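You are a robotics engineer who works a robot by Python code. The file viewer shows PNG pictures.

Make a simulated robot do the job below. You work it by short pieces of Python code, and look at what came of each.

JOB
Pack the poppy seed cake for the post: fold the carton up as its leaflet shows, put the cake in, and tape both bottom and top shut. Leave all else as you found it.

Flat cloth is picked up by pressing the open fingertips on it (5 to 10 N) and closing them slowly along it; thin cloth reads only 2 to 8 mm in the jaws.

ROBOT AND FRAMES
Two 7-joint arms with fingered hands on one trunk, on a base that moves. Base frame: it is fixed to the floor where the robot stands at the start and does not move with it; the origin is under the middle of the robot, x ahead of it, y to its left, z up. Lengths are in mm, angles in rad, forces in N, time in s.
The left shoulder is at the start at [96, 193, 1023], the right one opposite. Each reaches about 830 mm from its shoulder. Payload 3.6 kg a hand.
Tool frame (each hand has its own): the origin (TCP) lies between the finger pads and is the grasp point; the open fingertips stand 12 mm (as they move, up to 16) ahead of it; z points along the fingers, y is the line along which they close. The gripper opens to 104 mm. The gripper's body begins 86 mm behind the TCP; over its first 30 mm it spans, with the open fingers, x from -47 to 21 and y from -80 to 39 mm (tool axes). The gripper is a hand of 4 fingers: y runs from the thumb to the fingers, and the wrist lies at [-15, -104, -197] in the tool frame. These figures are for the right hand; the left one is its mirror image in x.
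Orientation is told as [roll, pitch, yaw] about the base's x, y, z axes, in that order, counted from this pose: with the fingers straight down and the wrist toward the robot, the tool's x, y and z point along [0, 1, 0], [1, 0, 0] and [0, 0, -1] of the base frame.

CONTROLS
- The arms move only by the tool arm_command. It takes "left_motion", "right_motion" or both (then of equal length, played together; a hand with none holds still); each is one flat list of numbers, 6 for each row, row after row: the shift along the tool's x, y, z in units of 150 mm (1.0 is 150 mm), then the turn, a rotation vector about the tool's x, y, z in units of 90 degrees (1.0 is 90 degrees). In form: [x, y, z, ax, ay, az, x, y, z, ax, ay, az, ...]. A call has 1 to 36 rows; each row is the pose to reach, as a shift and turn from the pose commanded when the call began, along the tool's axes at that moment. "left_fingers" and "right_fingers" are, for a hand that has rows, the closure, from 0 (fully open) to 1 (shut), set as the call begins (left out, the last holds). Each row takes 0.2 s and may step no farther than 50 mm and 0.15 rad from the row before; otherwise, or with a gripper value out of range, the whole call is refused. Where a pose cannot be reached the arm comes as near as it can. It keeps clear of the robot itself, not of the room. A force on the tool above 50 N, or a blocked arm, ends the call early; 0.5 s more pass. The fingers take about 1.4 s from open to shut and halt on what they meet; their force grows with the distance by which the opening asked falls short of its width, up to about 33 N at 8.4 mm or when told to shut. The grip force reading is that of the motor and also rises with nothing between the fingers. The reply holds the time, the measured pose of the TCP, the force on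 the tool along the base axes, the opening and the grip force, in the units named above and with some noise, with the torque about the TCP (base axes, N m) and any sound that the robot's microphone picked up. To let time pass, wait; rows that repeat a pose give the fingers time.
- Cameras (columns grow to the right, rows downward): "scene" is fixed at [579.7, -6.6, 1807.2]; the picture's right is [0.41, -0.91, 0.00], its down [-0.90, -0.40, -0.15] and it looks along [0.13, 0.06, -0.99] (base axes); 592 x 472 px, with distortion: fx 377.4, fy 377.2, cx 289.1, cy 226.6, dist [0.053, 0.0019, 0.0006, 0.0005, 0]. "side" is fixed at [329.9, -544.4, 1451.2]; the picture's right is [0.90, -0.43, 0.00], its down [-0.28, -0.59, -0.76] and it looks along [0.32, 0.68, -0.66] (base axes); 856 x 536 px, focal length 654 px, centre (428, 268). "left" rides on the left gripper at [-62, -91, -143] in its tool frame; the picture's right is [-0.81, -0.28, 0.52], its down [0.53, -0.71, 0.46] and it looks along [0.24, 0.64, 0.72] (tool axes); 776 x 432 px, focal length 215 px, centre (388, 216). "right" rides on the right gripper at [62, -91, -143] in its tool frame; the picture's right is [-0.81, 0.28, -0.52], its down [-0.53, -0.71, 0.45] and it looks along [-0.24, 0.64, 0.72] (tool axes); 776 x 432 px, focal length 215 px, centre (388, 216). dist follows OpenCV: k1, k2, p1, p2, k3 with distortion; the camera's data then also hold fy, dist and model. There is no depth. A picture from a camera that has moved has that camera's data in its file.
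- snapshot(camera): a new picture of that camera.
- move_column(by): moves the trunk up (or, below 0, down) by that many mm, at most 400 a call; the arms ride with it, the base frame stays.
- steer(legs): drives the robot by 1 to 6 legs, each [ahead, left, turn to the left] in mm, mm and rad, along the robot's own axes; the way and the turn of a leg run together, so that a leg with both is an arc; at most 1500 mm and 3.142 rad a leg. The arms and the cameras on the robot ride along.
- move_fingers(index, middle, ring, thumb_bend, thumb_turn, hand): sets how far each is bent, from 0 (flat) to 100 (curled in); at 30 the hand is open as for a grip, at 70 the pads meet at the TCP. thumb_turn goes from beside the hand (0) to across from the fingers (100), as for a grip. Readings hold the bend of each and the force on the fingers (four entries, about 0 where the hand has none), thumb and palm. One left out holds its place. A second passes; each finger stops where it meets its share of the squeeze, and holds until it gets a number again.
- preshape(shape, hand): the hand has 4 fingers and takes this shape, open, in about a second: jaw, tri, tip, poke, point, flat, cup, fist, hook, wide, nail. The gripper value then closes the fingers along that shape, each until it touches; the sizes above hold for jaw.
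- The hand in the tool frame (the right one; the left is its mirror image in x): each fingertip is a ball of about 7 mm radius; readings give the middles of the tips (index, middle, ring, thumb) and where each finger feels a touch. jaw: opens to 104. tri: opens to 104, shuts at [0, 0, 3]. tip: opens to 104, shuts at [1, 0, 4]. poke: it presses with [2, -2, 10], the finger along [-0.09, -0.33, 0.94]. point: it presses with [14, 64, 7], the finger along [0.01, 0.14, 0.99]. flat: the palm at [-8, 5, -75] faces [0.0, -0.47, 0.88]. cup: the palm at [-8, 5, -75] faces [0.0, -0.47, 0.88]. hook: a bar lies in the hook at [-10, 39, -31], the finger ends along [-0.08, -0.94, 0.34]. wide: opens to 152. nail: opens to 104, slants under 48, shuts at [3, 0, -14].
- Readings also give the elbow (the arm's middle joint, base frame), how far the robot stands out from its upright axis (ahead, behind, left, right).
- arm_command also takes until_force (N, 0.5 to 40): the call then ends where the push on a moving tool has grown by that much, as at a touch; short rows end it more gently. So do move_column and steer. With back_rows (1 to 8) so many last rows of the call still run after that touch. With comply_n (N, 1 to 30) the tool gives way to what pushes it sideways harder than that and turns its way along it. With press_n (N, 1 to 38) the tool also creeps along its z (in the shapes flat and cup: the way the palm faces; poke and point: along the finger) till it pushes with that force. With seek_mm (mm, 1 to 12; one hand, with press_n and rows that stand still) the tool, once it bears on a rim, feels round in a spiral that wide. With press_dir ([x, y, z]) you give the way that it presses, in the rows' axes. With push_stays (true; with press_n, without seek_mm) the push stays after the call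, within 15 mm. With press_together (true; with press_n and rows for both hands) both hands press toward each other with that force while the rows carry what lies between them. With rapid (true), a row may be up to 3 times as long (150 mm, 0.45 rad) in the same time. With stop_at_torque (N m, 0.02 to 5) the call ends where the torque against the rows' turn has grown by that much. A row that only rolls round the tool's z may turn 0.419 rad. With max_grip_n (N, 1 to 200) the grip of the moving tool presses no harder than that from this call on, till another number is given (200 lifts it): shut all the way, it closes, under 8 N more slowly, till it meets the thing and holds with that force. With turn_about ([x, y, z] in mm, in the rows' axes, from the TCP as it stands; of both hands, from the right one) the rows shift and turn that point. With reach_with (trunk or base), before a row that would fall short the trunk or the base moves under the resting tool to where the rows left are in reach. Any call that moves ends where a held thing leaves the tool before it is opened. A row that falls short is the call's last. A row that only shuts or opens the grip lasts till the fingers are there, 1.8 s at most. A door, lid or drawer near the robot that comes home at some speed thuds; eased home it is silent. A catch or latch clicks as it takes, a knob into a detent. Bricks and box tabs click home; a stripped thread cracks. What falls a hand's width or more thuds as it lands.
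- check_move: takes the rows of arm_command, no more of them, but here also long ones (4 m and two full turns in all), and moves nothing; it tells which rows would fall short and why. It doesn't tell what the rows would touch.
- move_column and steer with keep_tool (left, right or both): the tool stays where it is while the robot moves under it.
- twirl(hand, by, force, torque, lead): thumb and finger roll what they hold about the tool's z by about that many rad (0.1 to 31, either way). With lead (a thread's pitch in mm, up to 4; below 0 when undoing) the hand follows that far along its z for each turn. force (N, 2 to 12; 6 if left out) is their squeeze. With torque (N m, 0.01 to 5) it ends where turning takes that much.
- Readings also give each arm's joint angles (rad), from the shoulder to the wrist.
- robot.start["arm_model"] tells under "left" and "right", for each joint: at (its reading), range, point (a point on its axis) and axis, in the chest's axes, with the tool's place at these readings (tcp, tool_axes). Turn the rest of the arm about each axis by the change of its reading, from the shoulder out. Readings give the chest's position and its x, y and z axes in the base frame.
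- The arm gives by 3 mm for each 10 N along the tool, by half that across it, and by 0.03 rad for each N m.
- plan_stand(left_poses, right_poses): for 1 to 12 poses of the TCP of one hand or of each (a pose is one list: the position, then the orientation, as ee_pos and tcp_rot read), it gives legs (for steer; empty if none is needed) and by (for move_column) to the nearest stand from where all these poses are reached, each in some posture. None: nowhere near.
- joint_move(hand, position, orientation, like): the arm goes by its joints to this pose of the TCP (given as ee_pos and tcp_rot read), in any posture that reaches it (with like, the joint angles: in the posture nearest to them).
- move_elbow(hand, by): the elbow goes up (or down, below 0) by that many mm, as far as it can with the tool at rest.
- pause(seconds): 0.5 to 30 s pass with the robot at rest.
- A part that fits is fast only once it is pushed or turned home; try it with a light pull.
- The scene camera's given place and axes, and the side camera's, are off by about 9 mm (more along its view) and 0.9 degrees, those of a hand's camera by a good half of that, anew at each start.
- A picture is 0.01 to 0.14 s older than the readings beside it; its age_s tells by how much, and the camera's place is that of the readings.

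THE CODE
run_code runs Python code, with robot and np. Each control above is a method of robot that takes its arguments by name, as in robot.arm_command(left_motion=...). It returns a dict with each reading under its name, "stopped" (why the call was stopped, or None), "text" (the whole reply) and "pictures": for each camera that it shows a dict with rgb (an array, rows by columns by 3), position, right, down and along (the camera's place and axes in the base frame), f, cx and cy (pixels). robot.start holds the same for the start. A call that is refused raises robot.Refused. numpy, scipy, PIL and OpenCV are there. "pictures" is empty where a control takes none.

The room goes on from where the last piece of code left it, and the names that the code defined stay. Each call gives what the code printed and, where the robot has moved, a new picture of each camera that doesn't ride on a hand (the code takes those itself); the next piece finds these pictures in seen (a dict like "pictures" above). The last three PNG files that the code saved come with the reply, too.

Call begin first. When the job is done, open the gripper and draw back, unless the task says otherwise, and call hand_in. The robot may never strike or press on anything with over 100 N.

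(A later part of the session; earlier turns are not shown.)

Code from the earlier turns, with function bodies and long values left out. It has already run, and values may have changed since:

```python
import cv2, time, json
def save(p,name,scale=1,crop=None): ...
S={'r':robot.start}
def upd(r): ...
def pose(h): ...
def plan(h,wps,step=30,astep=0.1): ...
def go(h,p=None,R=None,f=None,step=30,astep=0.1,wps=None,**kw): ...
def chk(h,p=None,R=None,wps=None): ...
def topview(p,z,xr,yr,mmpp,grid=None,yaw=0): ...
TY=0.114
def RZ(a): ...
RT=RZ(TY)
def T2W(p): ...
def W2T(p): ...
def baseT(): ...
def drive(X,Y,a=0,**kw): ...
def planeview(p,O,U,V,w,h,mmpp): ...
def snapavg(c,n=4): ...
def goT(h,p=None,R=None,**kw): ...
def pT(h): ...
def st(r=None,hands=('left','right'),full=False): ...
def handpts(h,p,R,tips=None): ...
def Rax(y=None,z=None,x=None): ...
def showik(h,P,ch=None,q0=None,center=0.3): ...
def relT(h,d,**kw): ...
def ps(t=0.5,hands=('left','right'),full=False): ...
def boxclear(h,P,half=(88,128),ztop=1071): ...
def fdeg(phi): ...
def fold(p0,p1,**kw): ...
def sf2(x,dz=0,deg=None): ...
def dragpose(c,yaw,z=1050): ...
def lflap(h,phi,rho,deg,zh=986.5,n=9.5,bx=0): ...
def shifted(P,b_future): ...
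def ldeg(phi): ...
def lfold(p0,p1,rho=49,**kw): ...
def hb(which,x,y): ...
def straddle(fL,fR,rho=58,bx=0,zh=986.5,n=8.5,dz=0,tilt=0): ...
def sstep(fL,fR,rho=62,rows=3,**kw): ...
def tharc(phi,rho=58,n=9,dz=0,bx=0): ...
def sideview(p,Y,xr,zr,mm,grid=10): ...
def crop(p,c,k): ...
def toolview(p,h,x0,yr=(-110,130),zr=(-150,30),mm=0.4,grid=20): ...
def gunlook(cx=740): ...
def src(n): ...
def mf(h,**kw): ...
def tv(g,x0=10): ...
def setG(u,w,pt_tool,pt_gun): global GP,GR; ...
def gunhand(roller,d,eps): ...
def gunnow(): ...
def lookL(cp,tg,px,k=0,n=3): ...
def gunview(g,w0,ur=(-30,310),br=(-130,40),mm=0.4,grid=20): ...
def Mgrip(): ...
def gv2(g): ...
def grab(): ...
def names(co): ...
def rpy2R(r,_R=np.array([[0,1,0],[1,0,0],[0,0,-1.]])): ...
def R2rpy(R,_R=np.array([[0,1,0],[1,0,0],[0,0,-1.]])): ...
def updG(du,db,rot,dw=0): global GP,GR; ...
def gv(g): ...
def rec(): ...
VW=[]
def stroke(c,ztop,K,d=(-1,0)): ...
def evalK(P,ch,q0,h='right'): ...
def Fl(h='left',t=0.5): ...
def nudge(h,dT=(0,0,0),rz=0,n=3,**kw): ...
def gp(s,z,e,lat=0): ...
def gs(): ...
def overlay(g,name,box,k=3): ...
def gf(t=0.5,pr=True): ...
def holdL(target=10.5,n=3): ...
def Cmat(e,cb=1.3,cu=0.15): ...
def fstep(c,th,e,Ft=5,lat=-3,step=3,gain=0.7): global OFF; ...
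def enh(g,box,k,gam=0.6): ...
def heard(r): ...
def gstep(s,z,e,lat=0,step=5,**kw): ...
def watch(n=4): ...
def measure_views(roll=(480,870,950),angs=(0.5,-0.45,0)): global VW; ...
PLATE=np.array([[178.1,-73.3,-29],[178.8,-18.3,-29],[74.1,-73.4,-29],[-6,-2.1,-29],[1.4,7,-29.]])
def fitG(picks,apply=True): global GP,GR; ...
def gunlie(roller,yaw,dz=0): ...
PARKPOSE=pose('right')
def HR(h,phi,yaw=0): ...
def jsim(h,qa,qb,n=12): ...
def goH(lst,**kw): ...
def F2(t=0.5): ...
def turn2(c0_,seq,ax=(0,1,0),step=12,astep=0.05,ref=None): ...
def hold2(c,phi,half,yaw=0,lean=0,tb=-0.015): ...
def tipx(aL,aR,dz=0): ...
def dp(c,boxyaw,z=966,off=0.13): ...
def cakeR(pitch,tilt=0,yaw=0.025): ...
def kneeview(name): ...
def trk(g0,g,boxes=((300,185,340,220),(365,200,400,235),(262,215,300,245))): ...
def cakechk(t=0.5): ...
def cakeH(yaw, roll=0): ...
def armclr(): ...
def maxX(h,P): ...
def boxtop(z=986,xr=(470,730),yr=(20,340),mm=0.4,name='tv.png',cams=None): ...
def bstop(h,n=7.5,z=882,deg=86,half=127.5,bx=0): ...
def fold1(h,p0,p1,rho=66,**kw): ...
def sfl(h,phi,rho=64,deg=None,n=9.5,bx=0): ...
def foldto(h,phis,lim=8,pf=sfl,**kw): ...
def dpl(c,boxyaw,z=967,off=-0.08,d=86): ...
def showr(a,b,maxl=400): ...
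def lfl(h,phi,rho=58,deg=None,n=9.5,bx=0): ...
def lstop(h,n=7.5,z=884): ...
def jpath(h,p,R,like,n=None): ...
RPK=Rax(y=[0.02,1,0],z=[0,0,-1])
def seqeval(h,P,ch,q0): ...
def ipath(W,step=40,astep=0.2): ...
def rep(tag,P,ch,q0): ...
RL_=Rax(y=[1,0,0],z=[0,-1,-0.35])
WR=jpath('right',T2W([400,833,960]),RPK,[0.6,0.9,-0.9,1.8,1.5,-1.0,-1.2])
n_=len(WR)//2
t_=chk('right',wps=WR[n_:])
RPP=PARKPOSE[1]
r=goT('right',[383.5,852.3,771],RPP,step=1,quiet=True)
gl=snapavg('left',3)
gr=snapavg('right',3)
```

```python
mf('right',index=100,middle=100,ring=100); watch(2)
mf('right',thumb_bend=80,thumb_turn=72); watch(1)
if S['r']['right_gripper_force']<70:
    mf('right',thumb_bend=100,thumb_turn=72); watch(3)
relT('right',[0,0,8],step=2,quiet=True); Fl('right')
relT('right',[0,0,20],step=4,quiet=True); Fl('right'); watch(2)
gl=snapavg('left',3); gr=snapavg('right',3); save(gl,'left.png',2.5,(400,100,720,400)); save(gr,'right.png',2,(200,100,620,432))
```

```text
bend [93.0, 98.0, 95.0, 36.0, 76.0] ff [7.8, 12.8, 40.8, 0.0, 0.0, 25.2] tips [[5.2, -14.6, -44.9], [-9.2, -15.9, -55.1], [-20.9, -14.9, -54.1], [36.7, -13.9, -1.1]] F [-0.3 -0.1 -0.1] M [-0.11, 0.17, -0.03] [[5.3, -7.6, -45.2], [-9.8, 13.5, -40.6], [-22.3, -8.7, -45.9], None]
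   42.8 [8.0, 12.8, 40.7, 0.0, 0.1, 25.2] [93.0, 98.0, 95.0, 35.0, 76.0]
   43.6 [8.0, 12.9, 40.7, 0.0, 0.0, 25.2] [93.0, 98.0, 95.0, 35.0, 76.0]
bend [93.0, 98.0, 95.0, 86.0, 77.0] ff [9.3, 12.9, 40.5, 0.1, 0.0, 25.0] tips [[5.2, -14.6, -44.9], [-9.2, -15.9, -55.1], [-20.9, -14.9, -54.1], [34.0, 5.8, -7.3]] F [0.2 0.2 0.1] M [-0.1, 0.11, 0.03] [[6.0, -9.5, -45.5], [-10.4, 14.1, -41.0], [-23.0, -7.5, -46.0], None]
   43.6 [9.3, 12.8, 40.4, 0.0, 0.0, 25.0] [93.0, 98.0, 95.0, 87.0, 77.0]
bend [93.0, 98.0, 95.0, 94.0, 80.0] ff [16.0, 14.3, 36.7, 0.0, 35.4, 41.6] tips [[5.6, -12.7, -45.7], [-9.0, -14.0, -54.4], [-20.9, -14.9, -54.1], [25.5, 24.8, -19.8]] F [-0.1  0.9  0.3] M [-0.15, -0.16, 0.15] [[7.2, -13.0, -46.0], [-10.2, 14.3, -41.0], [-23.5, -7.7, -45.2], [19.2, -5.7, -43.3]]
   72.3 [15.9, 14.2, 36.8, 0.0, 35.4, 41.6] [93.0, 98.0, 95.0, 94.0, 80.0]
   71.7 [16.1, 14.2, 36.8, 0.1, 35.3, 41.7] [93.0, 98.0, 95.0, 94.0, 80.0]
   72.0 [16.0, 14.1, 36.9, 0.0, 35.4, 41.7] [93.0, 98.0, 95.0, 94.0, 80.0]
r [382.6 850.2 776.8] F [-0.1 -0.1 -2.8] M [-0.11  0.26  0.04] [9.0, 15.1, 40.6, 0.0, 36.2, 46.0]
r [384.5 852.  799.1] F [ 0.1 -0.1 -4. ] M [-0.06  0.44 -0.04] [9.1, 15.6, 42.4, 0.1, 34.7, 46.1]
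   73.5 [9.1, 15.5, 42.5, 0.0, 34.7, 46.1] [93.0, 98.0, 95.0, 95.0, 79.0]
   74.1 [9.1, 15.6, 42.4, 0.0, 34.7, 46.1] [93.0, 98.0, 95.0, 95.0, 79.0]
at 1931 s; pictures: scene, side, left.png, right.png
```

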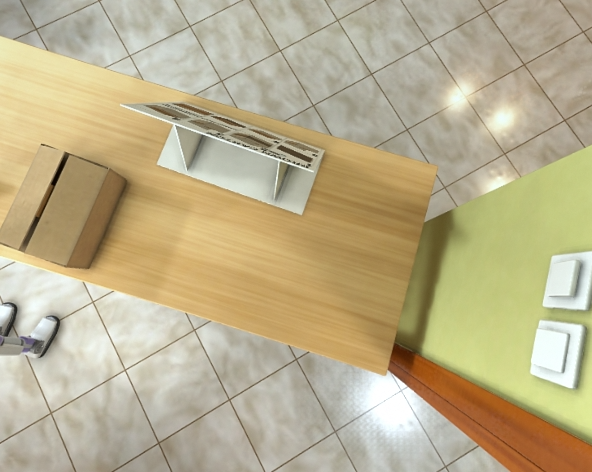

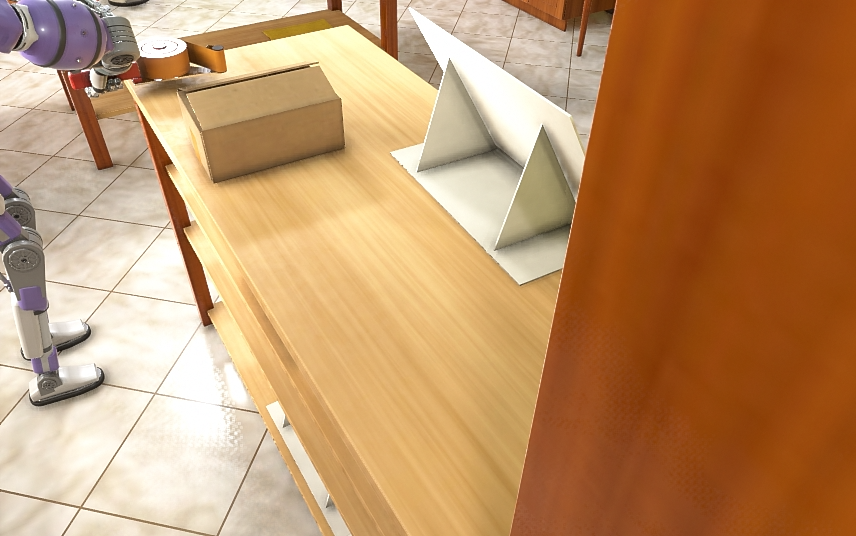

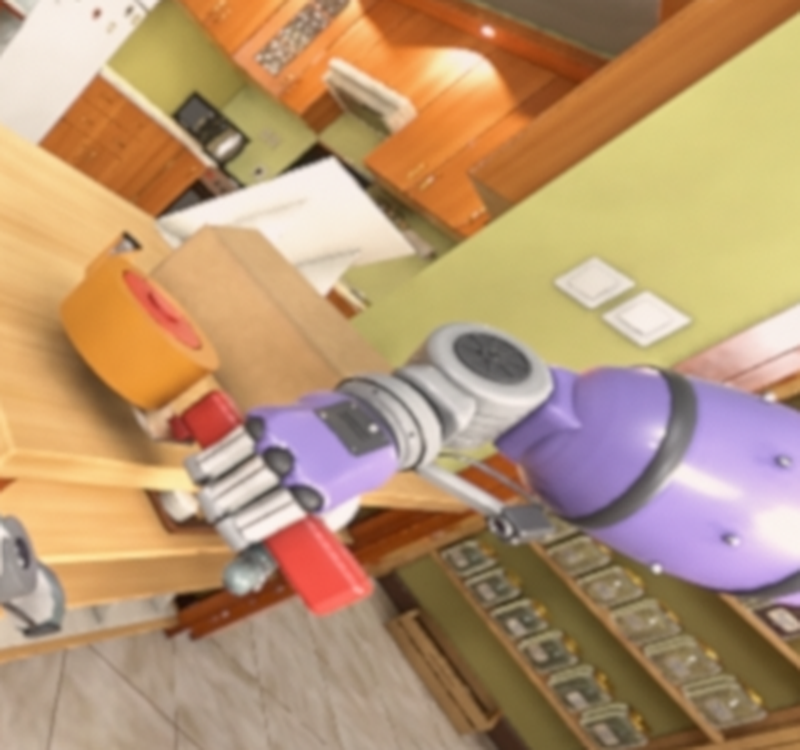

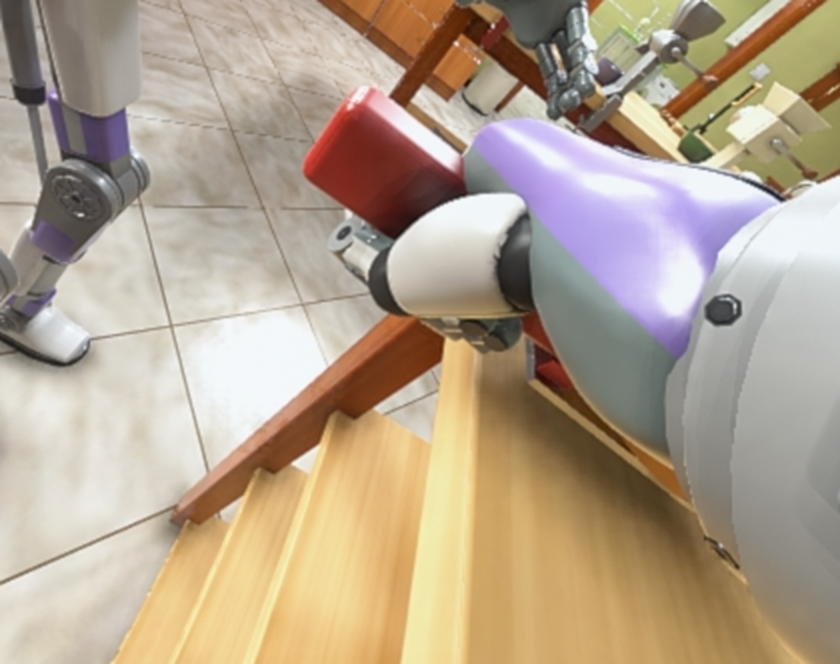

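```python
relT('right',[0,0,130],step=15,quiet=True)
goT('left',[480,1130,1000],RL_,quiet=True)
P=plan('right',[gunhand((480,870,950),[-1,0],90)],25,0.08); print([W2T(p+R@GP).round().tolist() for p,R in P[::5]]); print(chk('right',*gunhand((480,870,950),[-1,0],90))[:60])
ims=measure_views(); watch(1); st(full=True)
save(np.vstack(ims),'a.png')
```

```text
[[620.0, 801.0, 987.0], [631.0, 762.0, 965.0], [616.0, 745.0, 939.0], [581.0, 755.0, 921.0], [535.0, 793.0, 919.0], [488.0, 855.0, 942.0]]
every row is in reach
right fingertips at the last pose, as 
   80.4 [22.6, 18.2, 35.6, 0.1, 37.5, 46.9] [93.0, 98.0, 95.0, 98.0, 80.0]
t 1955.0  baseT [  58.1  1001.49   -0.01] trunk [-537.0, -1.0]
  L pT [ 528.  1020.6  980.4] rpyT [-1.234 -0.002 -0.002] F [0.3 0.  0. ] M [-0.01  0.02  0.02] gap 96.8 g 0.2 ff [0.0, 0.0, 0.0, 0.0, 0.0, 0.0]
     q [0.709, 0.754, -1.105, 1.609, 2.185, -0.112, 0.037] elbowT [ 215. 1387. 1117.] tips [[-6.9, 59.3, 3.2], [10.8, 58.7, 4.2], [27.3, 59.2, 0.5], [-0.5, -59.8, 2.2]] [30.0, 30.0, 30.0, 34.0, 97.0]
  R pT [ 518.3  933.2 1184.3] rpyT [ 1.63  -0.073 -0.196] F [ 0.2  0.1 -4.5] M [0.19 0.11 0.  ] gap 36.7 g 80.4 ff [22.6, 18.2, 35.6, 0.1, 37.5, 46.9]
     q [0.606, 0.953, -0.796, 2.039, 2.311, 0.089, 0.232] elbowT [ 166.  572. 1148.] tips [[4.5, -11.5, -45.3], [-9.0, -14.0, -54.4], [-21.4, -13.8, -53.4], [33.4, 24.7, -24.4]] [93.0, 98.0, 95.0, 98.0, 80.0]
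   right_touch : [[10.8, 21.8, -69.8], [-10.0, 16.3, -40.9], [-22.1, -7.8, -44.9], [22.9, -3.1, -44.5]]
   stops so far : 3
at 1955 s; pictures: scene, side, a.png
```

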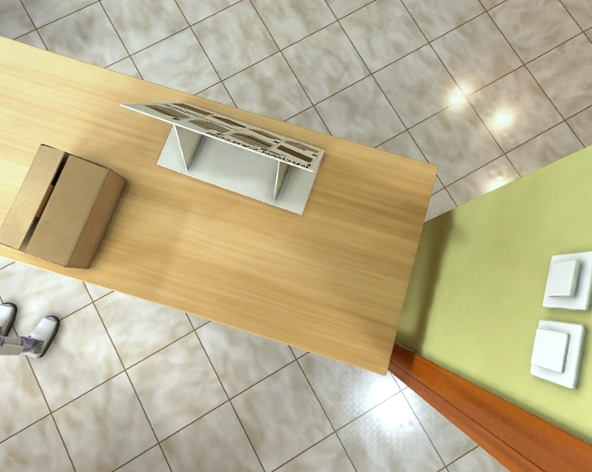

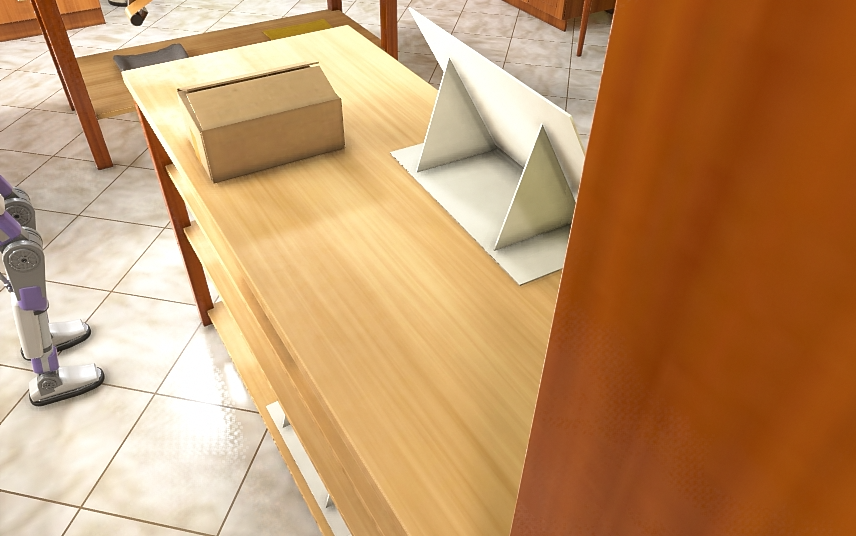

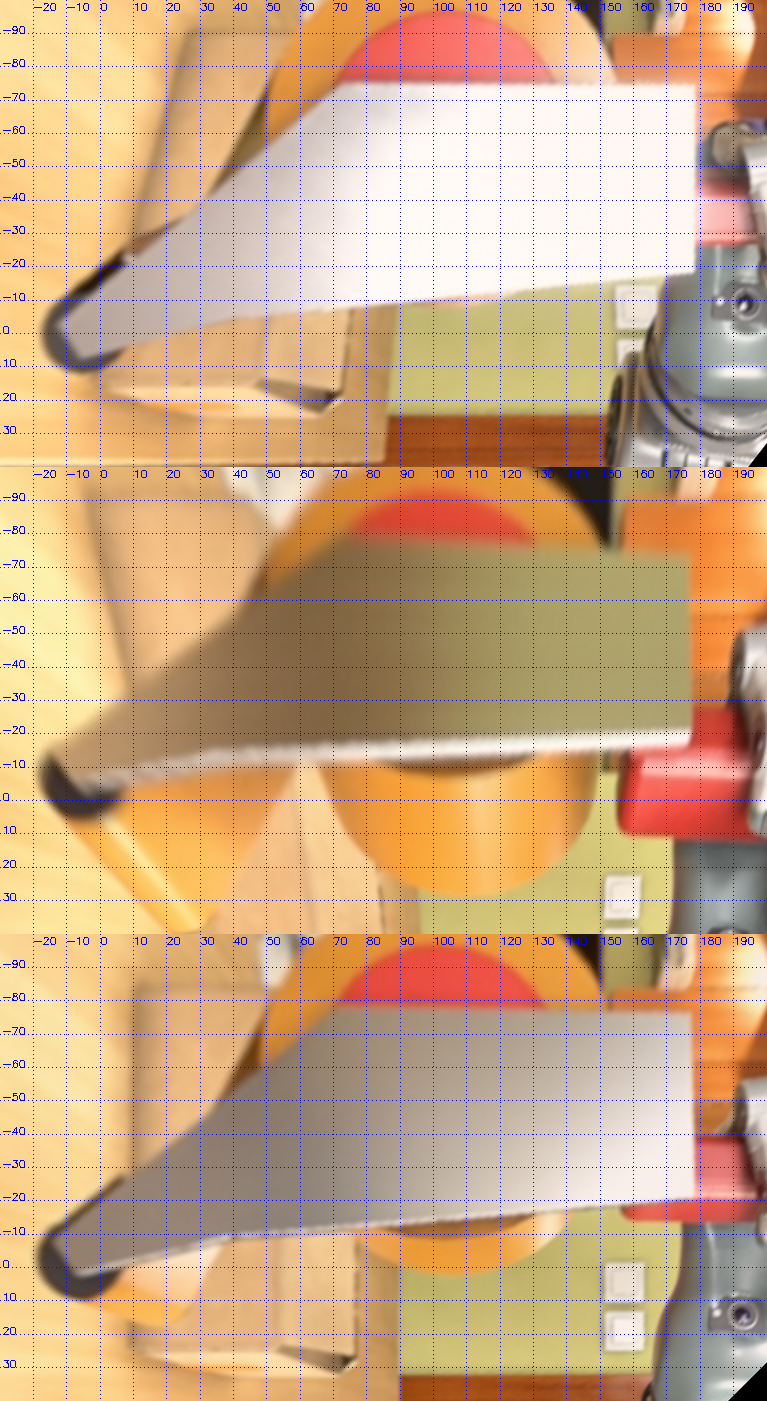

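```python
fitG([[(178.5,-74.2),(178.8,-18.4),(72.6,-74.8),(-12.9,-2.8),(-5.4,7.4)],[(177,-73.6),(177,-21.4),(72.6,-79.6),(-14.4,-13.6),(-6.6,-4)],[(177.3,-76.3),(177.9,-21.4),(71.4,-78.4),(-14.4,-8.5),(-6.9,2)]])
def gunview2(g,PR,w0=-29,ur=(-30,200),br=(-100,40),mm=0.3,grid=10):
    p,R=PR; Rg=R@GR; O=p+R@GP+Rg@np.array([ur[0],br[0],w0])
    im=planeview(g,O,Rg[:,0],Rg[:,1],ur[1]-ur[0],br[1]-br[0],mm).copy()
    for y in range(ur[0]-ur[0]%grid+grid,ur[1],grid): c=int((y-ur[0])/mm); im[::4,c]=(0,0,255); cv2.putText(im,str(y),(c,10),0,0.35,(0,0,255),1)
    for z in range(br[0]-br[0]%grid+grid,br[1],grid): c=int((z-br[0])/mm); im[c,::4]=(0,0,255); cv2.putText(im,str(z),(2,c),0,0.35,(0,0,255),1)
    if w0==-29:
        for q in PLATE: cv2.circle(im,(int((q[0]-ur[0])/mm),int((q[1]-br[0])/mm)),3,(0,255,0),1)
    cv2.circle(im,(int(-ur[0]/mm),int(-br[0]/mm)),int(12/mm),(0,255,0),1)
    return im
save(np.vstack([gunview2(g,PR) for g,PR in VW]),'a.png'); print(gunnow())
```

```text
fit [-2.239  0.182 -1.123 -0.043 -0.03   0.012] rms 0.8
roller shift [-2.5 -2.3 -8.4]
[-228.4  -41.9  -71.7] [[0.998, 0.068, 0.015], [0.065, -0.987, 0.15], [0.025, -0.148, -0.989]]
(array([482.598, 881.127, 949.618]), array([[-0.014, -0.999, -0.043],
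       [-0.032,  0.043, -0.999],
       [ 0.999, -0.013, -0.032]]))
at 1955 s; pictures: a.png
```

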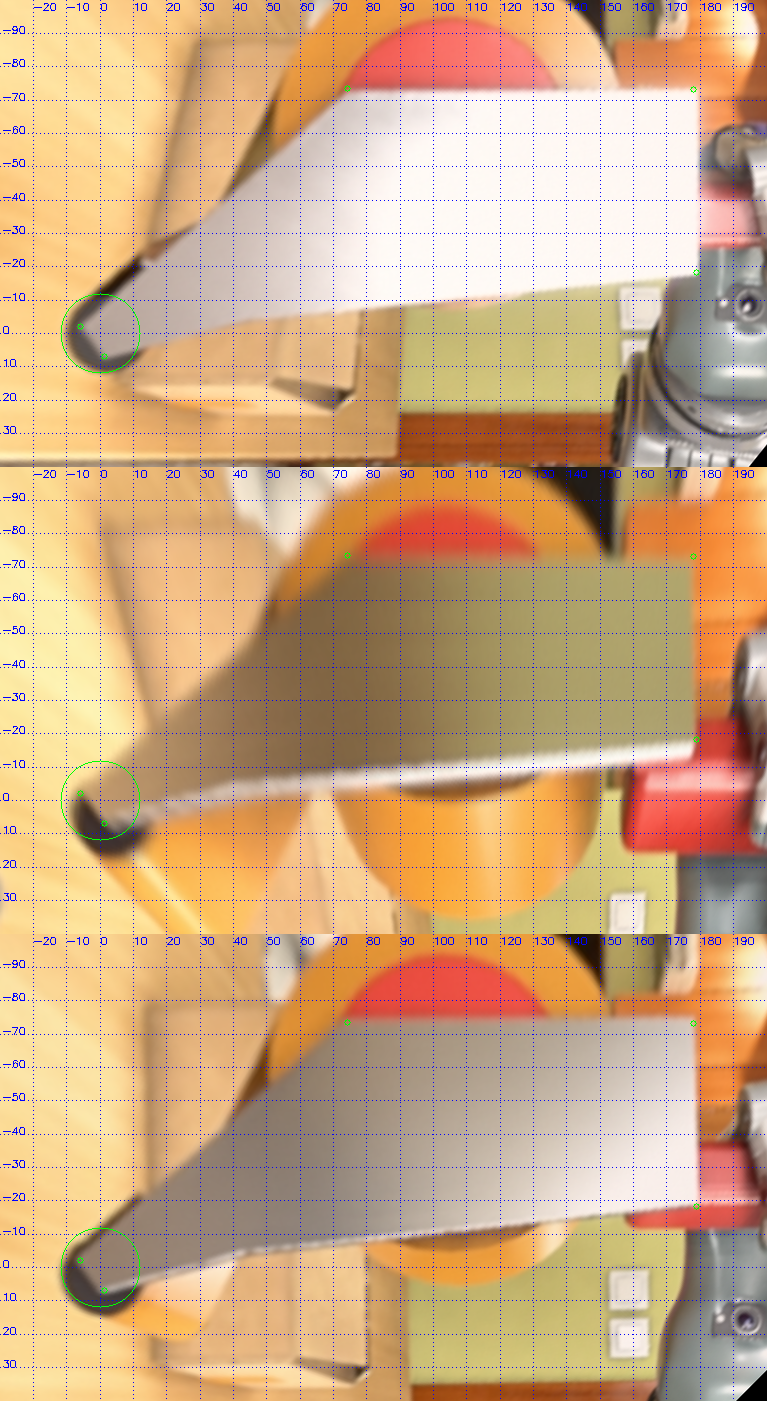

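```python
goT('left',[470,1130,1040],RL_,step=25,quiet=True)
r=go('right',*gunhand([450,830,1020],[-1,0],90),astep=0.06,step=20,quiet=True); print(r['stopped'],r['right_joint angles'],W2T(r['right_elbow']).round())
RS=Rax(y=[0.0,-1,0],z=[0,0,-1])
WL=jpath('left',T2W([400,1070,1050]),RS,[1.0,0.9,-1.0,1.8,2.0,-1.1,-1.2])
t_=chk('left',wps=WL); print(t_[:60],min(np.linalg.norm(a-b)-r1-r2 for p,R in WL for a,r1 in handpts('left',p,R) for b,r2 in handpts('right',*pose('right'))))
if t_.startswith('every'):
    r=go('left',wps=WL,f=0.5,quiet=True); print(r['stopped'],r['left_joint angles'])
    r=upd(robot.move_elbow(hand='right',by=-100)); print(r['stopped'],r['right_joint angles'],W2T(r['right_elbow']).round())
    drive(58,590,0); watch(1); st(full=True)
```

```text
None [0.686, 1.234, -0.749, 2.192, 2.428, 0.035, 0.358] [ 136.  522. 1222.]
every row is in reach
left fingertips at the last pose, as n 188.37698958761723
None [1.148, 0.874, -1.136, 2.066, 1.571, -1.159, -0.497]
None [0.688, 1.236, -0.749, 2.196, 2.428, 0.037, 0.36] [ 136.  522. 1222.]
drive stopped in leg 2: the robot was blocked (no touch is felt but through what it carries); the commanded pose is now the measured one [ 56.849 663.54   -0.019]
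   80.6 [22.8, 18.2, 35.8, 0.0, 37.1, 47.3] [93.0, 98.0, 95.0, 98.0, 80.0]
t 1974.6  baseT [ 54.49 656.16  -0.02] trunk [-536.0, 0.0]
  L pT [ 400.2  726.2 1052.7] rpyT [-0.005  0.    -1.571] F [0.  0.  0.2] M [-0.04  0.01 -0.01] gap 51.6 g 0.1 ff [0.0, 0.0, 0.0, 0.1, 0.0, 0.0]
     q [1.152, 0.874, -1.134, 2.066, 1.574, -1.161, -0.496] elbowT [ 265. 1069. 1211.] tips [[-6.1, 32.6, 4.4], [11.6, 33.2, 3.1], [26.9, 33.2, 0.2], [0.2, -34.6, 2.4]] [50.0, 50.0, 50.0, 50.0, 100.0]
  R pT [ 486.1  547.9 1256.2] rpyT [ 1.589 -0.067 -0.155] F [ 0.2  0.  -4. ] M [ 0.3   0.08 -0.02] gap 36.7 g 80.6 ff [22.8, 18.2, 35.8, 0.0, 37.1, 47.3]
     q [0.714, 1.243, -0.771, 2.199, 2.435, 0.044, 0.361] elbowT [ 133.  176. 1226.] tips [[4.5, -11.5, -45.3], [-9.0, -14.0, -54.4], [-21.4, -13.8, -53.4], [33.8, 25.2, -25.0]] [93.0, 98.0, 95.0, 98.0, 80.0]
   right_touch : [[10.7, 21.9, -70.4], [-9.8, 16.4, -40.7], [-22.0, -6.7, -44.5], [24.3, -3.4, -44.7]]
   stops so far : 4
at 1975 s; pictures: scene, side
```

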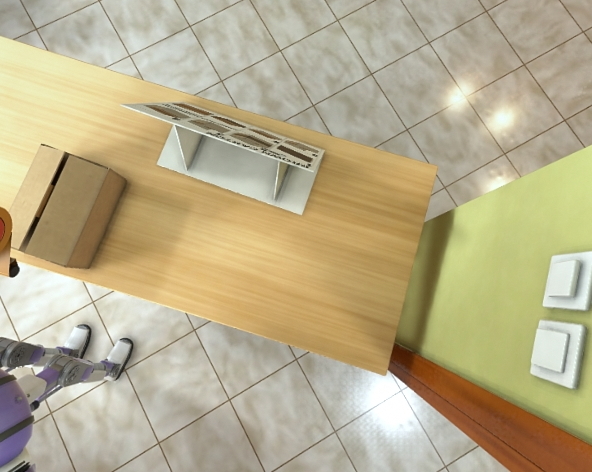

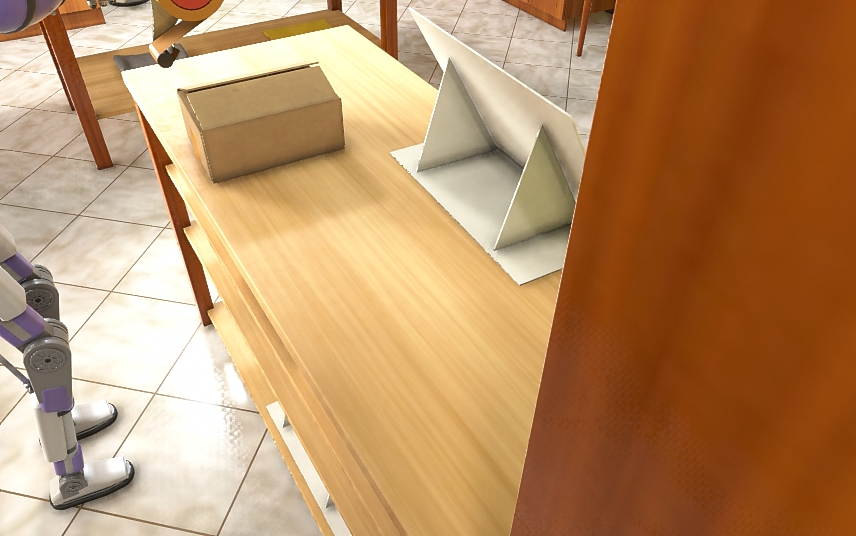

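```python
print(S['r']['stands out'])
gl=snapavg('left',2); gr=snapavg('right',2); save(np.vstack([gl['rgb'],gr['rgb']]),'b.png',1.3)
W=[gunhand([540,470,1000],[-1,0],90)]
showik('right',W); print(chk('right',wps=W)[:60])
r=go('right',wps=W,step=15,astep=0.06,quiet=True); print(r['stopped'],r['right_joint angles'],W2T(r['right_elbow']).round())
r=upd(robot.move_elbow(hand='right',by=-100)); print(r['stopped'],r['right_joint angles'],W2T(r['right_elbow']).round()); watch(1)
```

```text
[463.0, 260.0, 491.0, 551.0]
r err 0.0 0.0 q [ 0.57  0.69 -0.28  1.79  1.72 -0.53  0.75] elb [ 185.  274. 1106.] wr [ 445.  352. 1206.]
every row is in reach
right fingertips at the last pose, as 
None [0.799, 0.977, -0.733, 1.794, 2.384, -0.22, 0.314] [ 186.  216. 1179.]
None [0.532, 0.564, -0.138, 1.796, 1.597, -0.67, 0.766] [ 185.  298. 1080.]
   77.6 [23.3, 18.2, 34.6, 0.0, 36.5, 43.5] [93.0, 98.0, 95.0, 98.0, 80.0]
at 1978 s; pictures: scene, side, b.png
```

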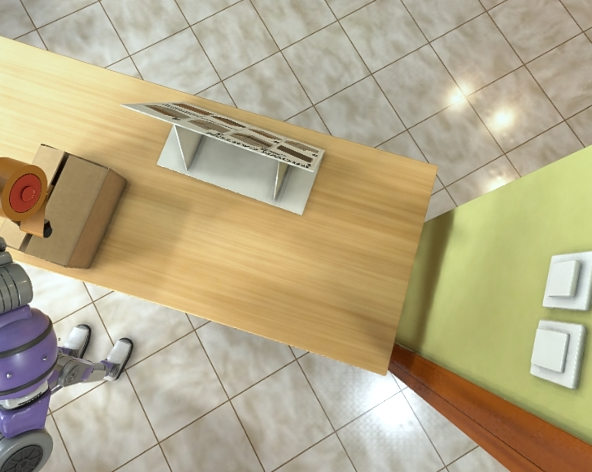

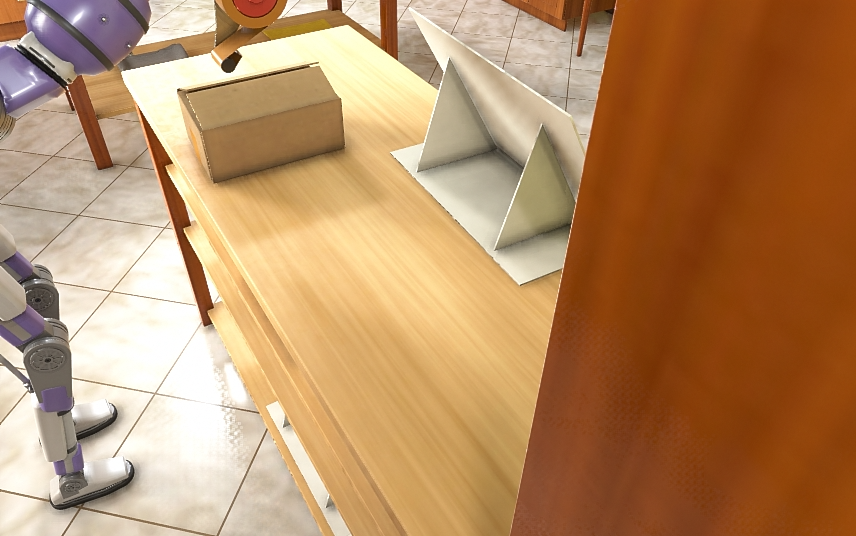

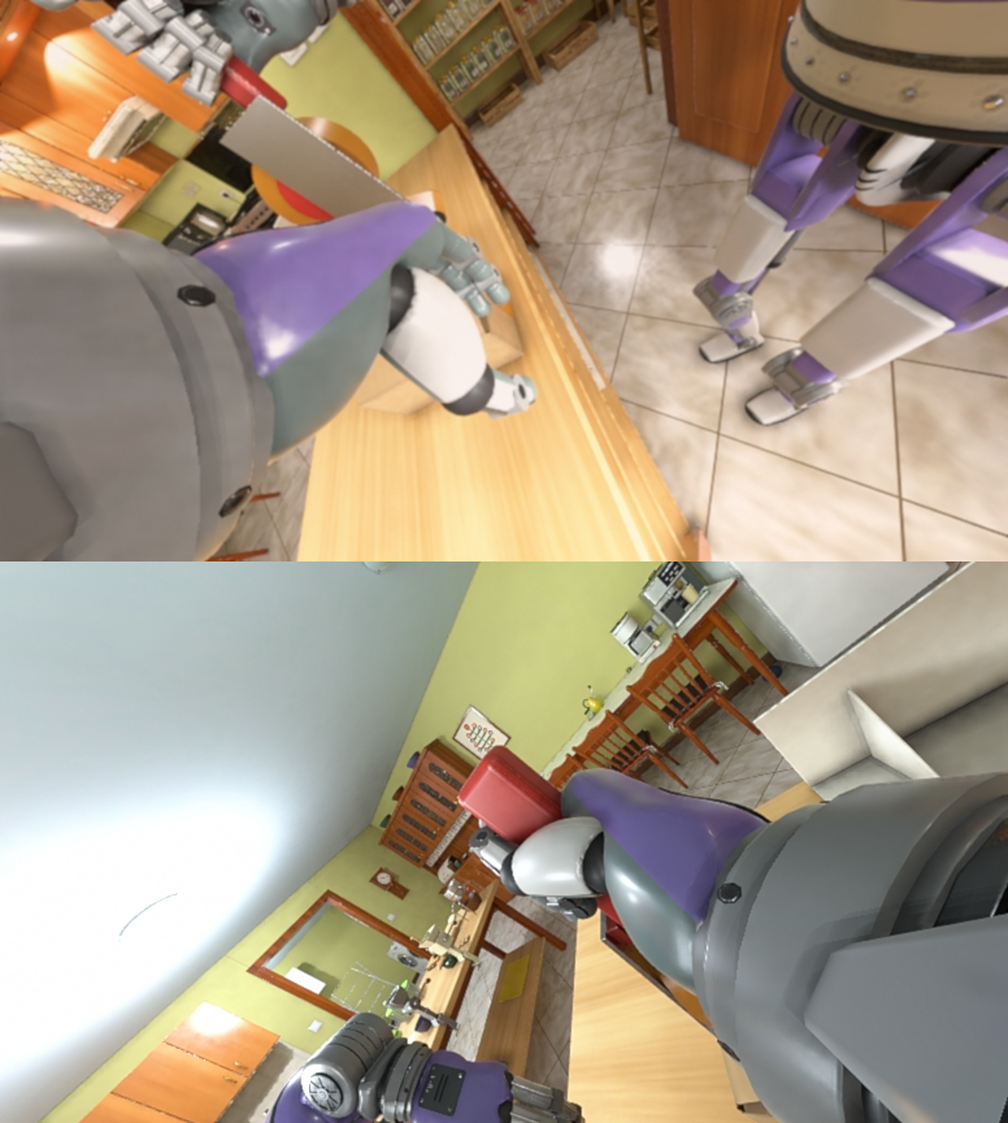

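```python
r=upd(robot.steer(legs=[[0.,0.,float(-baseT()[2])]])); print(r['stopped'],baseT())
bb=baseT(); r=upd(robot.steer(legs=[[0.,float(590-bb[1]),0.]])); print(r['stopped'],baseT())
if not r['stopped']:
    r=go('right',*gunhand([530,450,1000],[-1,0],90),step=15,astep=0.06,quiet=True)
    bb=baseT(); r=upd(robot.steer(legs=[[float(170-bb[0]),0.,0.]])); print(r['stopped'],baseT())
ps(full=True); print(gunnow()[0])
```

```text
None [ 55.467 653.231   0.006]
stopped in leg 1: the robot was blocked (no touch is felt but through what it carries); the commanded pose is now the measured one [ 56.233 611.573   0.009]
t 1982.5  baseT [ 56.23 611.57   0.01] trunk [-536.0, 0.0]
  L pT [ 396.9  683.6 1052.6] rpyT [-0.004  0.004 -1.544] F [ 0.4 -0.2 -0.1] M [0.   0.   0.03] gap 51.6 g 0.1 ff [0.0, 0.0, 0.0, 0.1, 0.0, 0.0]
     q [1.154, 0.874, -1.133, 2.066, 1.576, -1.162, -0.496] elbowT [ 256. 1029. 1211.] tips [[-6.1, 32.6, 4.4], [11.6, 33.2, 3.1], [26.9, 33.2, 0.2], [0.2, -34.6, 2.4]] [50.0, 50.0, 50.0, 50.0, 100.0]
  R pT [ 579.4  494.9 1233. ] rpyT [ 1.602 -0.068 -0.128] F [ 0.   0.2 -4. ] M [0.22 0.09 0.01] gap 36.3 g 77.9 ff [23.3, 18.2, 34.5, 0.0, 36.4, 43.4]
     q [0.532, 0.565, -0.14, 1.796, 1.6, -0.668, 0.764] elbowT [ 197.  257. 1080.] tips [[4.5, -11.5, -45.3], [-9.0, -14.0, -54.4], [-21.4, -13.8, -53.4], [33.9, 25.6, -24.1]] [93.0, 98.0, 95.0, 98.0, 80.0]
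   right_touch : [[10.7, 22.1, -70.1], [-10.1, 16.0, -40.7], [-22.4, -6.3, -43.9], [22.2, -2.9, -44.1]]
   stops so far : 5
[ 545.152  434.27  1000.158]
at 1983 s; pictures: scene, side
```

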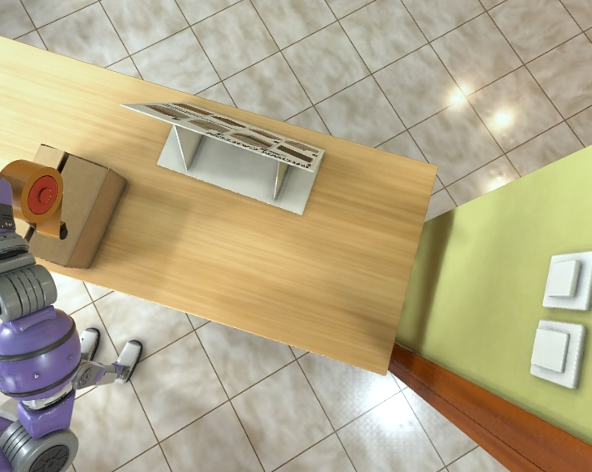

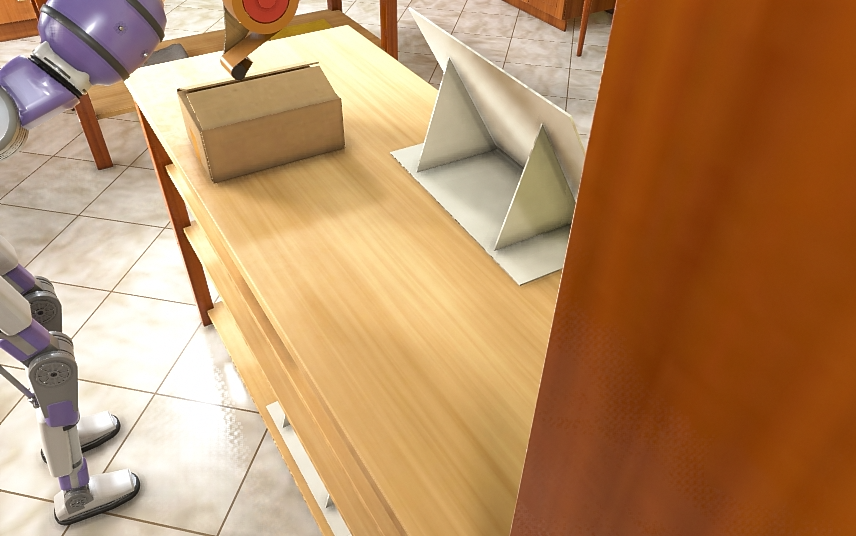

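```python
r=go('right',*gunhand([660,470,1015],[-1,0],92),step=15,astep=0.06,quiet=True); print(r['stopped'],r['right_joint angles'])
bb=baseT(); d=RZ(-bb[2])@np.array([170-bb[0],595-bb[1],0])
r=upd(robot.steer(legs=[[float(d[0]),float(d[1]),0.]],keep_tool='right')); print(r['stopped'],baseT())
ps(full=True); print(gunnow()[0])
```

```text
None [0.941, 0.342, -0.271, 1.239, 1.587, -0.712, 0.588]
None [171.465 593.85    0.007]
t 1988.6  baseT [171.56 593.84   0.01] trunk [-536.0, 0.0]
  L pT [ 512.1  668.1 1053.1] rpyT [-0.004  0.004 -1.543] F [-0.2  0.  -0.1] M [ 0.03 -0.01 -0.01] gap 51.6 g 0.1 ff [0.0, 0.0, 0.0, 0.0, 0.0, 0.0]
     q [1.154, 0.874, -1.133, 2.066, 1.576, -1.162, -0.496] elbowT [ 370. 1012. 1211.] tips [[-6.1, 32.6, 4.4], [11.6, 33.2, 3.1], [26.9, 33.2, 0.2], [0.2, -34.6, 2.4]] [50.0, 50.0, 50.0, 50.0, 100.0]
  R pT [ 704.5  530.9 1248.1] rpyT [ 1.593 -0.035 -0.144] F [ 0.3 -0.1 -4.1] M [0.25 0.05 0.01] gap 36.3 g 78.8 ff [23.5, 18.4, 34.4, 0.1, 36.4, 44.2]
     q [0.625, 0.501, -0.262, 1.84, 1.297, -0.635, 1.061] elbowT [ 337.  262. 1084.] tips [[4.5, -11.5, -45.3], [-9.0, -14.0, -54.4], [-21.4, -13.8, -53.4], [33.9, 25.6, -24.1]] [93.0, 98.0, 95.0, 98.0, 80.0]
   right_touch : [[11.1, 22.3, -70.5], [-10.4, 15.6, -40.9], [-22.0, -7.2, -45.2], [23.4, -2.2, -44.6]]
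   stops so far : 5
[ 661.387  469.88  1016.838]
at 1989 s; pictures: scene, side
```

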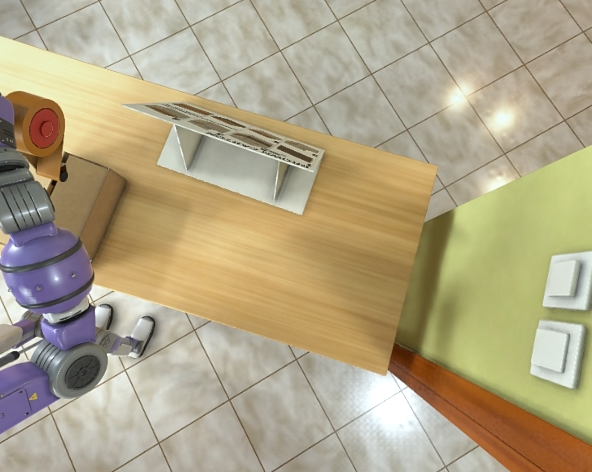

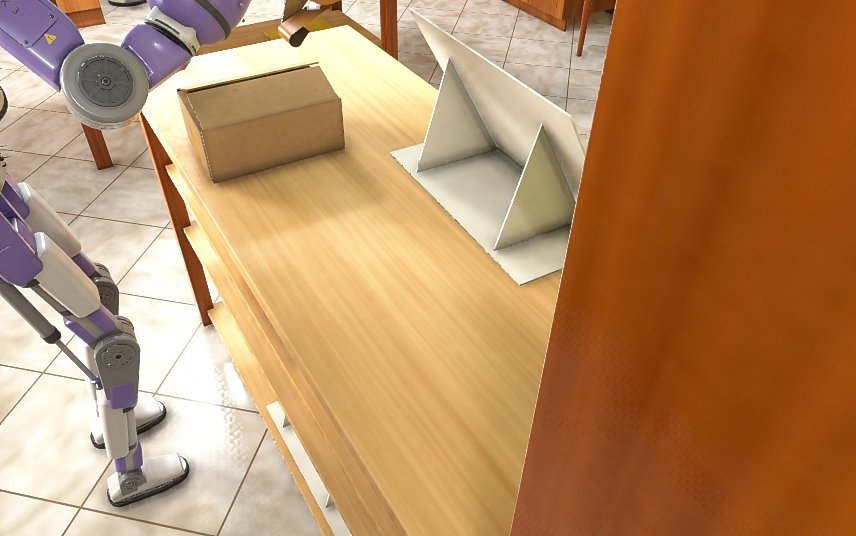

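```python
r=goT('left',[508,524,1000],RS,step=15,quiet=True); ps(0.6,['left'])
gl=snapavg('left',3); d_=snapavg('side',4); s_=snapavg('scene',3)
save(gl,'left.png',2,(300,100,700,400))
save(np.hstack([topview(gl,935,(440,760),(400,640),0.4,20,TY),topview(d_,902,(440,760),(400,640),0.4,20,TY),topview(d_,800,(440,760),(400,640),0.4,20,TY)]),'tv.png')
```

```text
t 1992.6  baseT [171.47 593.85   0.01] trunk [-536.0, 0.0]
  L pT [ 507.6  524.2 1001.4] rpyT [ 0.001  0.001 -1.572] F [ 0.  -0.4  0.3] M [ 0.01 -0.01  0.04] gap 51.6 g 0.2 ff [0.0, 0.1, 0.1, 0.1, 0.0, 0.1]
   right_touch : [[10.7, 22.4, -70.0], [-10.5, 16.6, -40.5], [-21.8, -6.1, -45.2], [22.3, -2.6, -44.6]]
   stops so far : 5
at 1993 s; pictures: scene, side, left.png, tv.png
```

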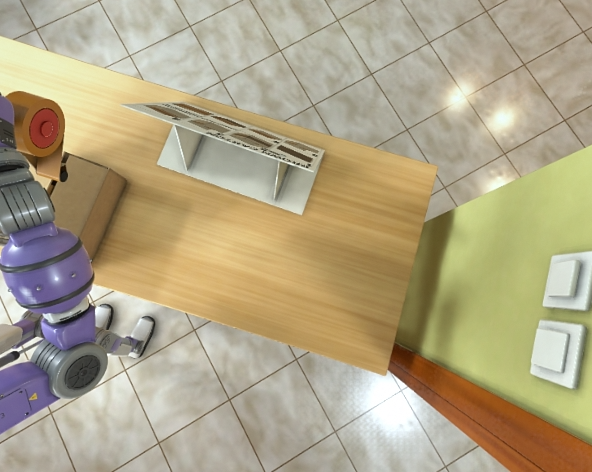

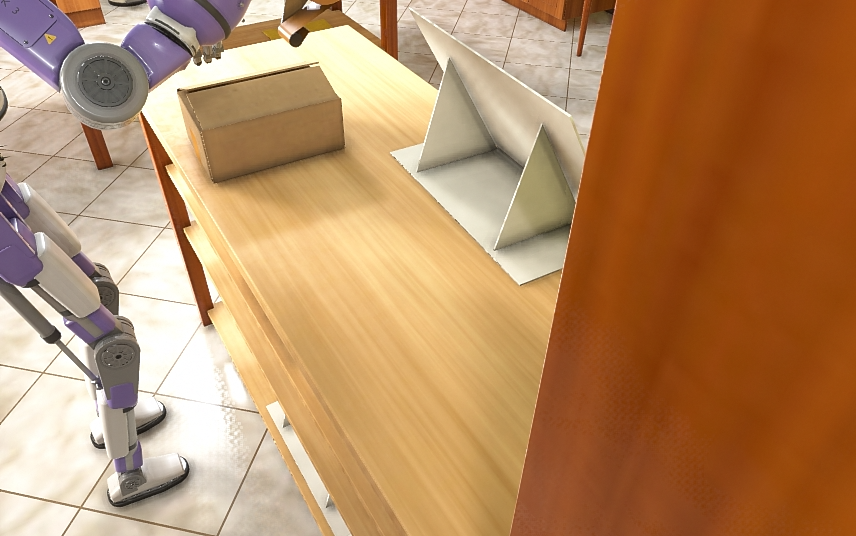

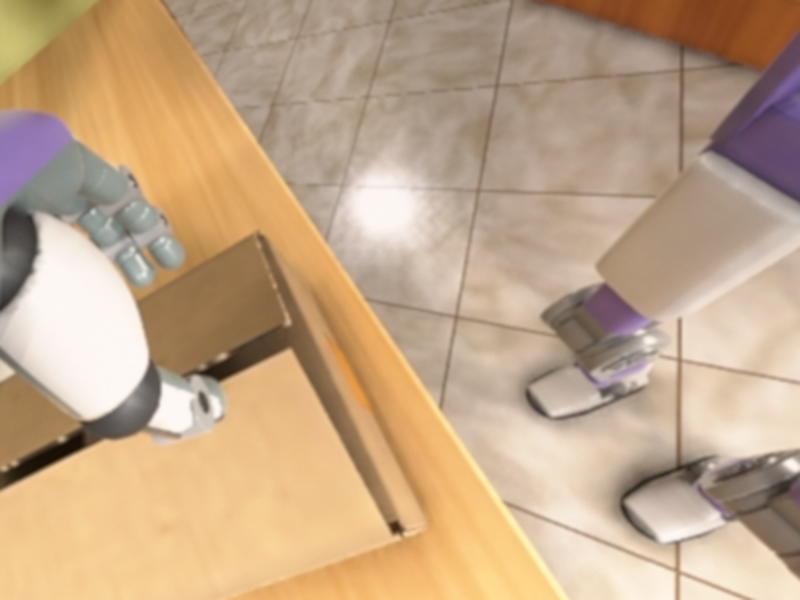

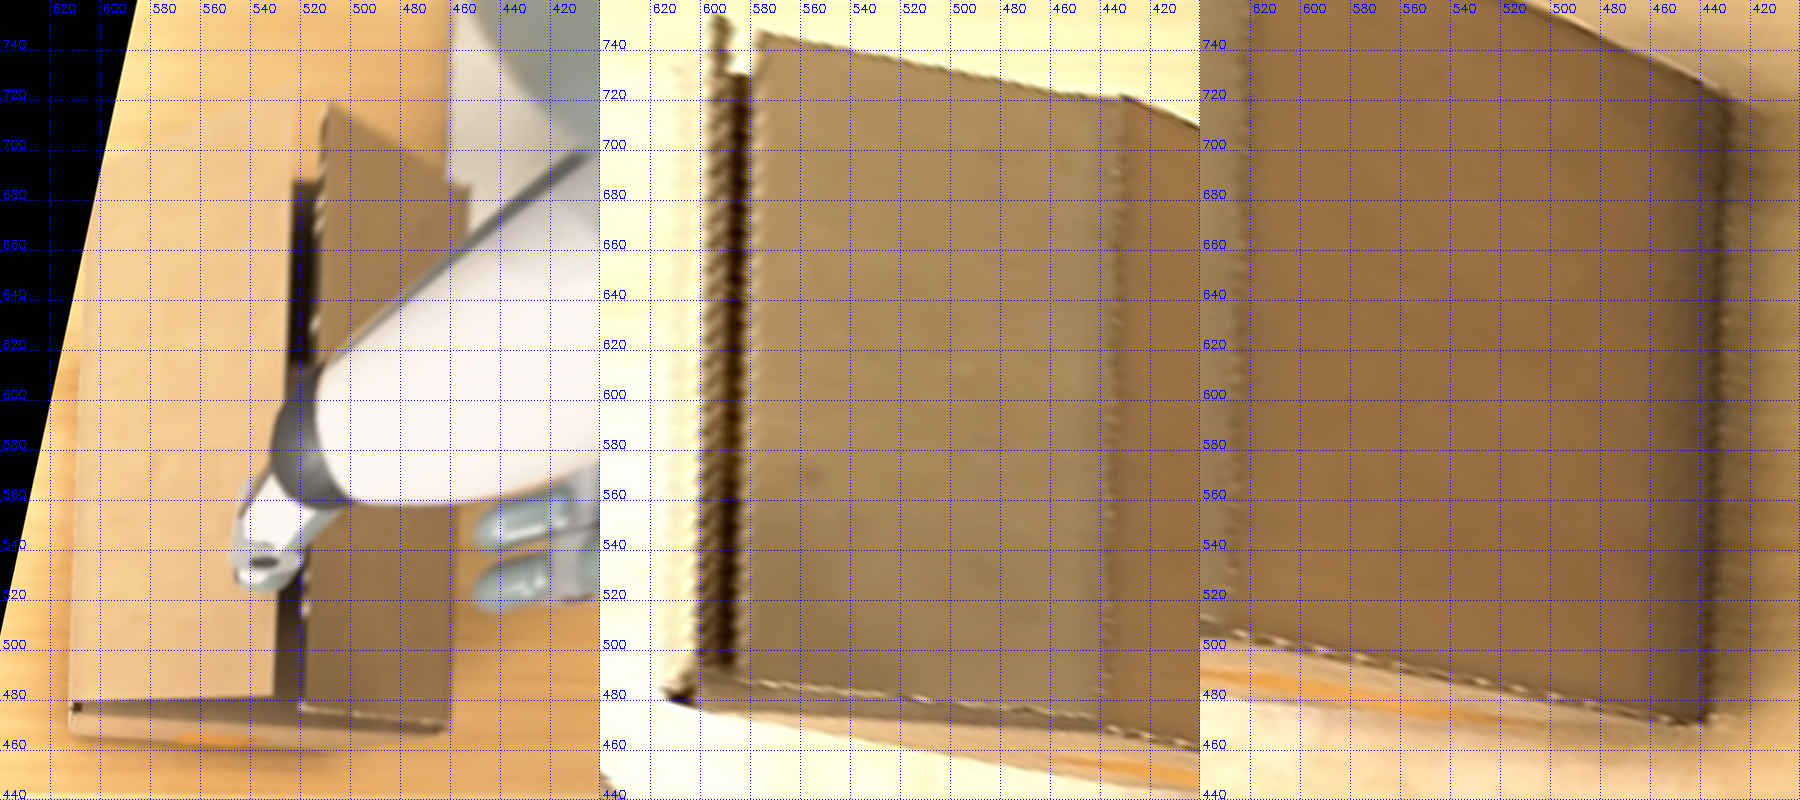

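```python
SY=-0.038; RS=RZ(SY)@Rax(y=[0,-1,0],z=[0,0,-1])
goT('left',[507,524,955],RS,step=10,quiet=True)
for z in (942,932,924,920,918,916.5,915):
    goT('left',[507,524,z],RS,step=3,quiet=True); r=upd(robot.pause(seconds=0.5))
    print(pT('left').round(1),(RT.T@np.array(r['left_mean force'])).round(1),r['left_finger forces'],r['left_finger_gap'])
    if r['left_mean force'][2]>11: break
p,R=pose('left'); print([W2T(p+R@np.array(t)).round(1) for t in S['r']['left_touch'] if t is not None])
gl=snapavg('left',4); d_=snapavg('side',4)
save(gl,'left.png',2,(300,100,700,400))
save(np.hstack([topview(gl,905,(440,760),(400,640),0.4,20,TY),topview(d_,905,(440,760),(400,640),0.4,20,TY)]),'tv.png')
```

```text
[504.4 525.9 941.4] [-0.  -0.   0.1] [0.0, 0.1, 0.0, 0.0, 0.0, 0.0] 51.6
[507.5 522.5 933.4] [-0.  -0.2  2.7] [0.0, 1.1, 0.0, 0.0, 1.2, 0.0] 51.6
[507.9 525.  925.3] [ 0.5 -1.1  5.2] [0.0, 2.3, 0.0, 0.1, 2.8, 0.1] 51.6
[507.7 523.8 920. ] [ 0.4 -0.2  6.1] [2.0, 0.9, 0.0, 0.1, 3.4, 0.0] 52.7
[507.3 523.8 918.5] [ 2.1 -0.3  7.4] [0.1, 2.7, 0.0, 0.0, 4.0, 0.0] 52.6
[507.1 523.6 916.9] [ 0.8 -0.   8.1] [0.0, 4.6, 0.0, 0.0, 4.2, 0.0] 52.1
[507.  523.7 916.4] [2.4 0.1 9.8] [0.2, 3.3, 0.0, 0.0, 6.4, 0.0] 52.2
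[array([513.8, 490.5, 904.4]), array([504.7, 560.9, 905.3])]
at 2004 s; pictures: scene, side, left.png, tv.png
```

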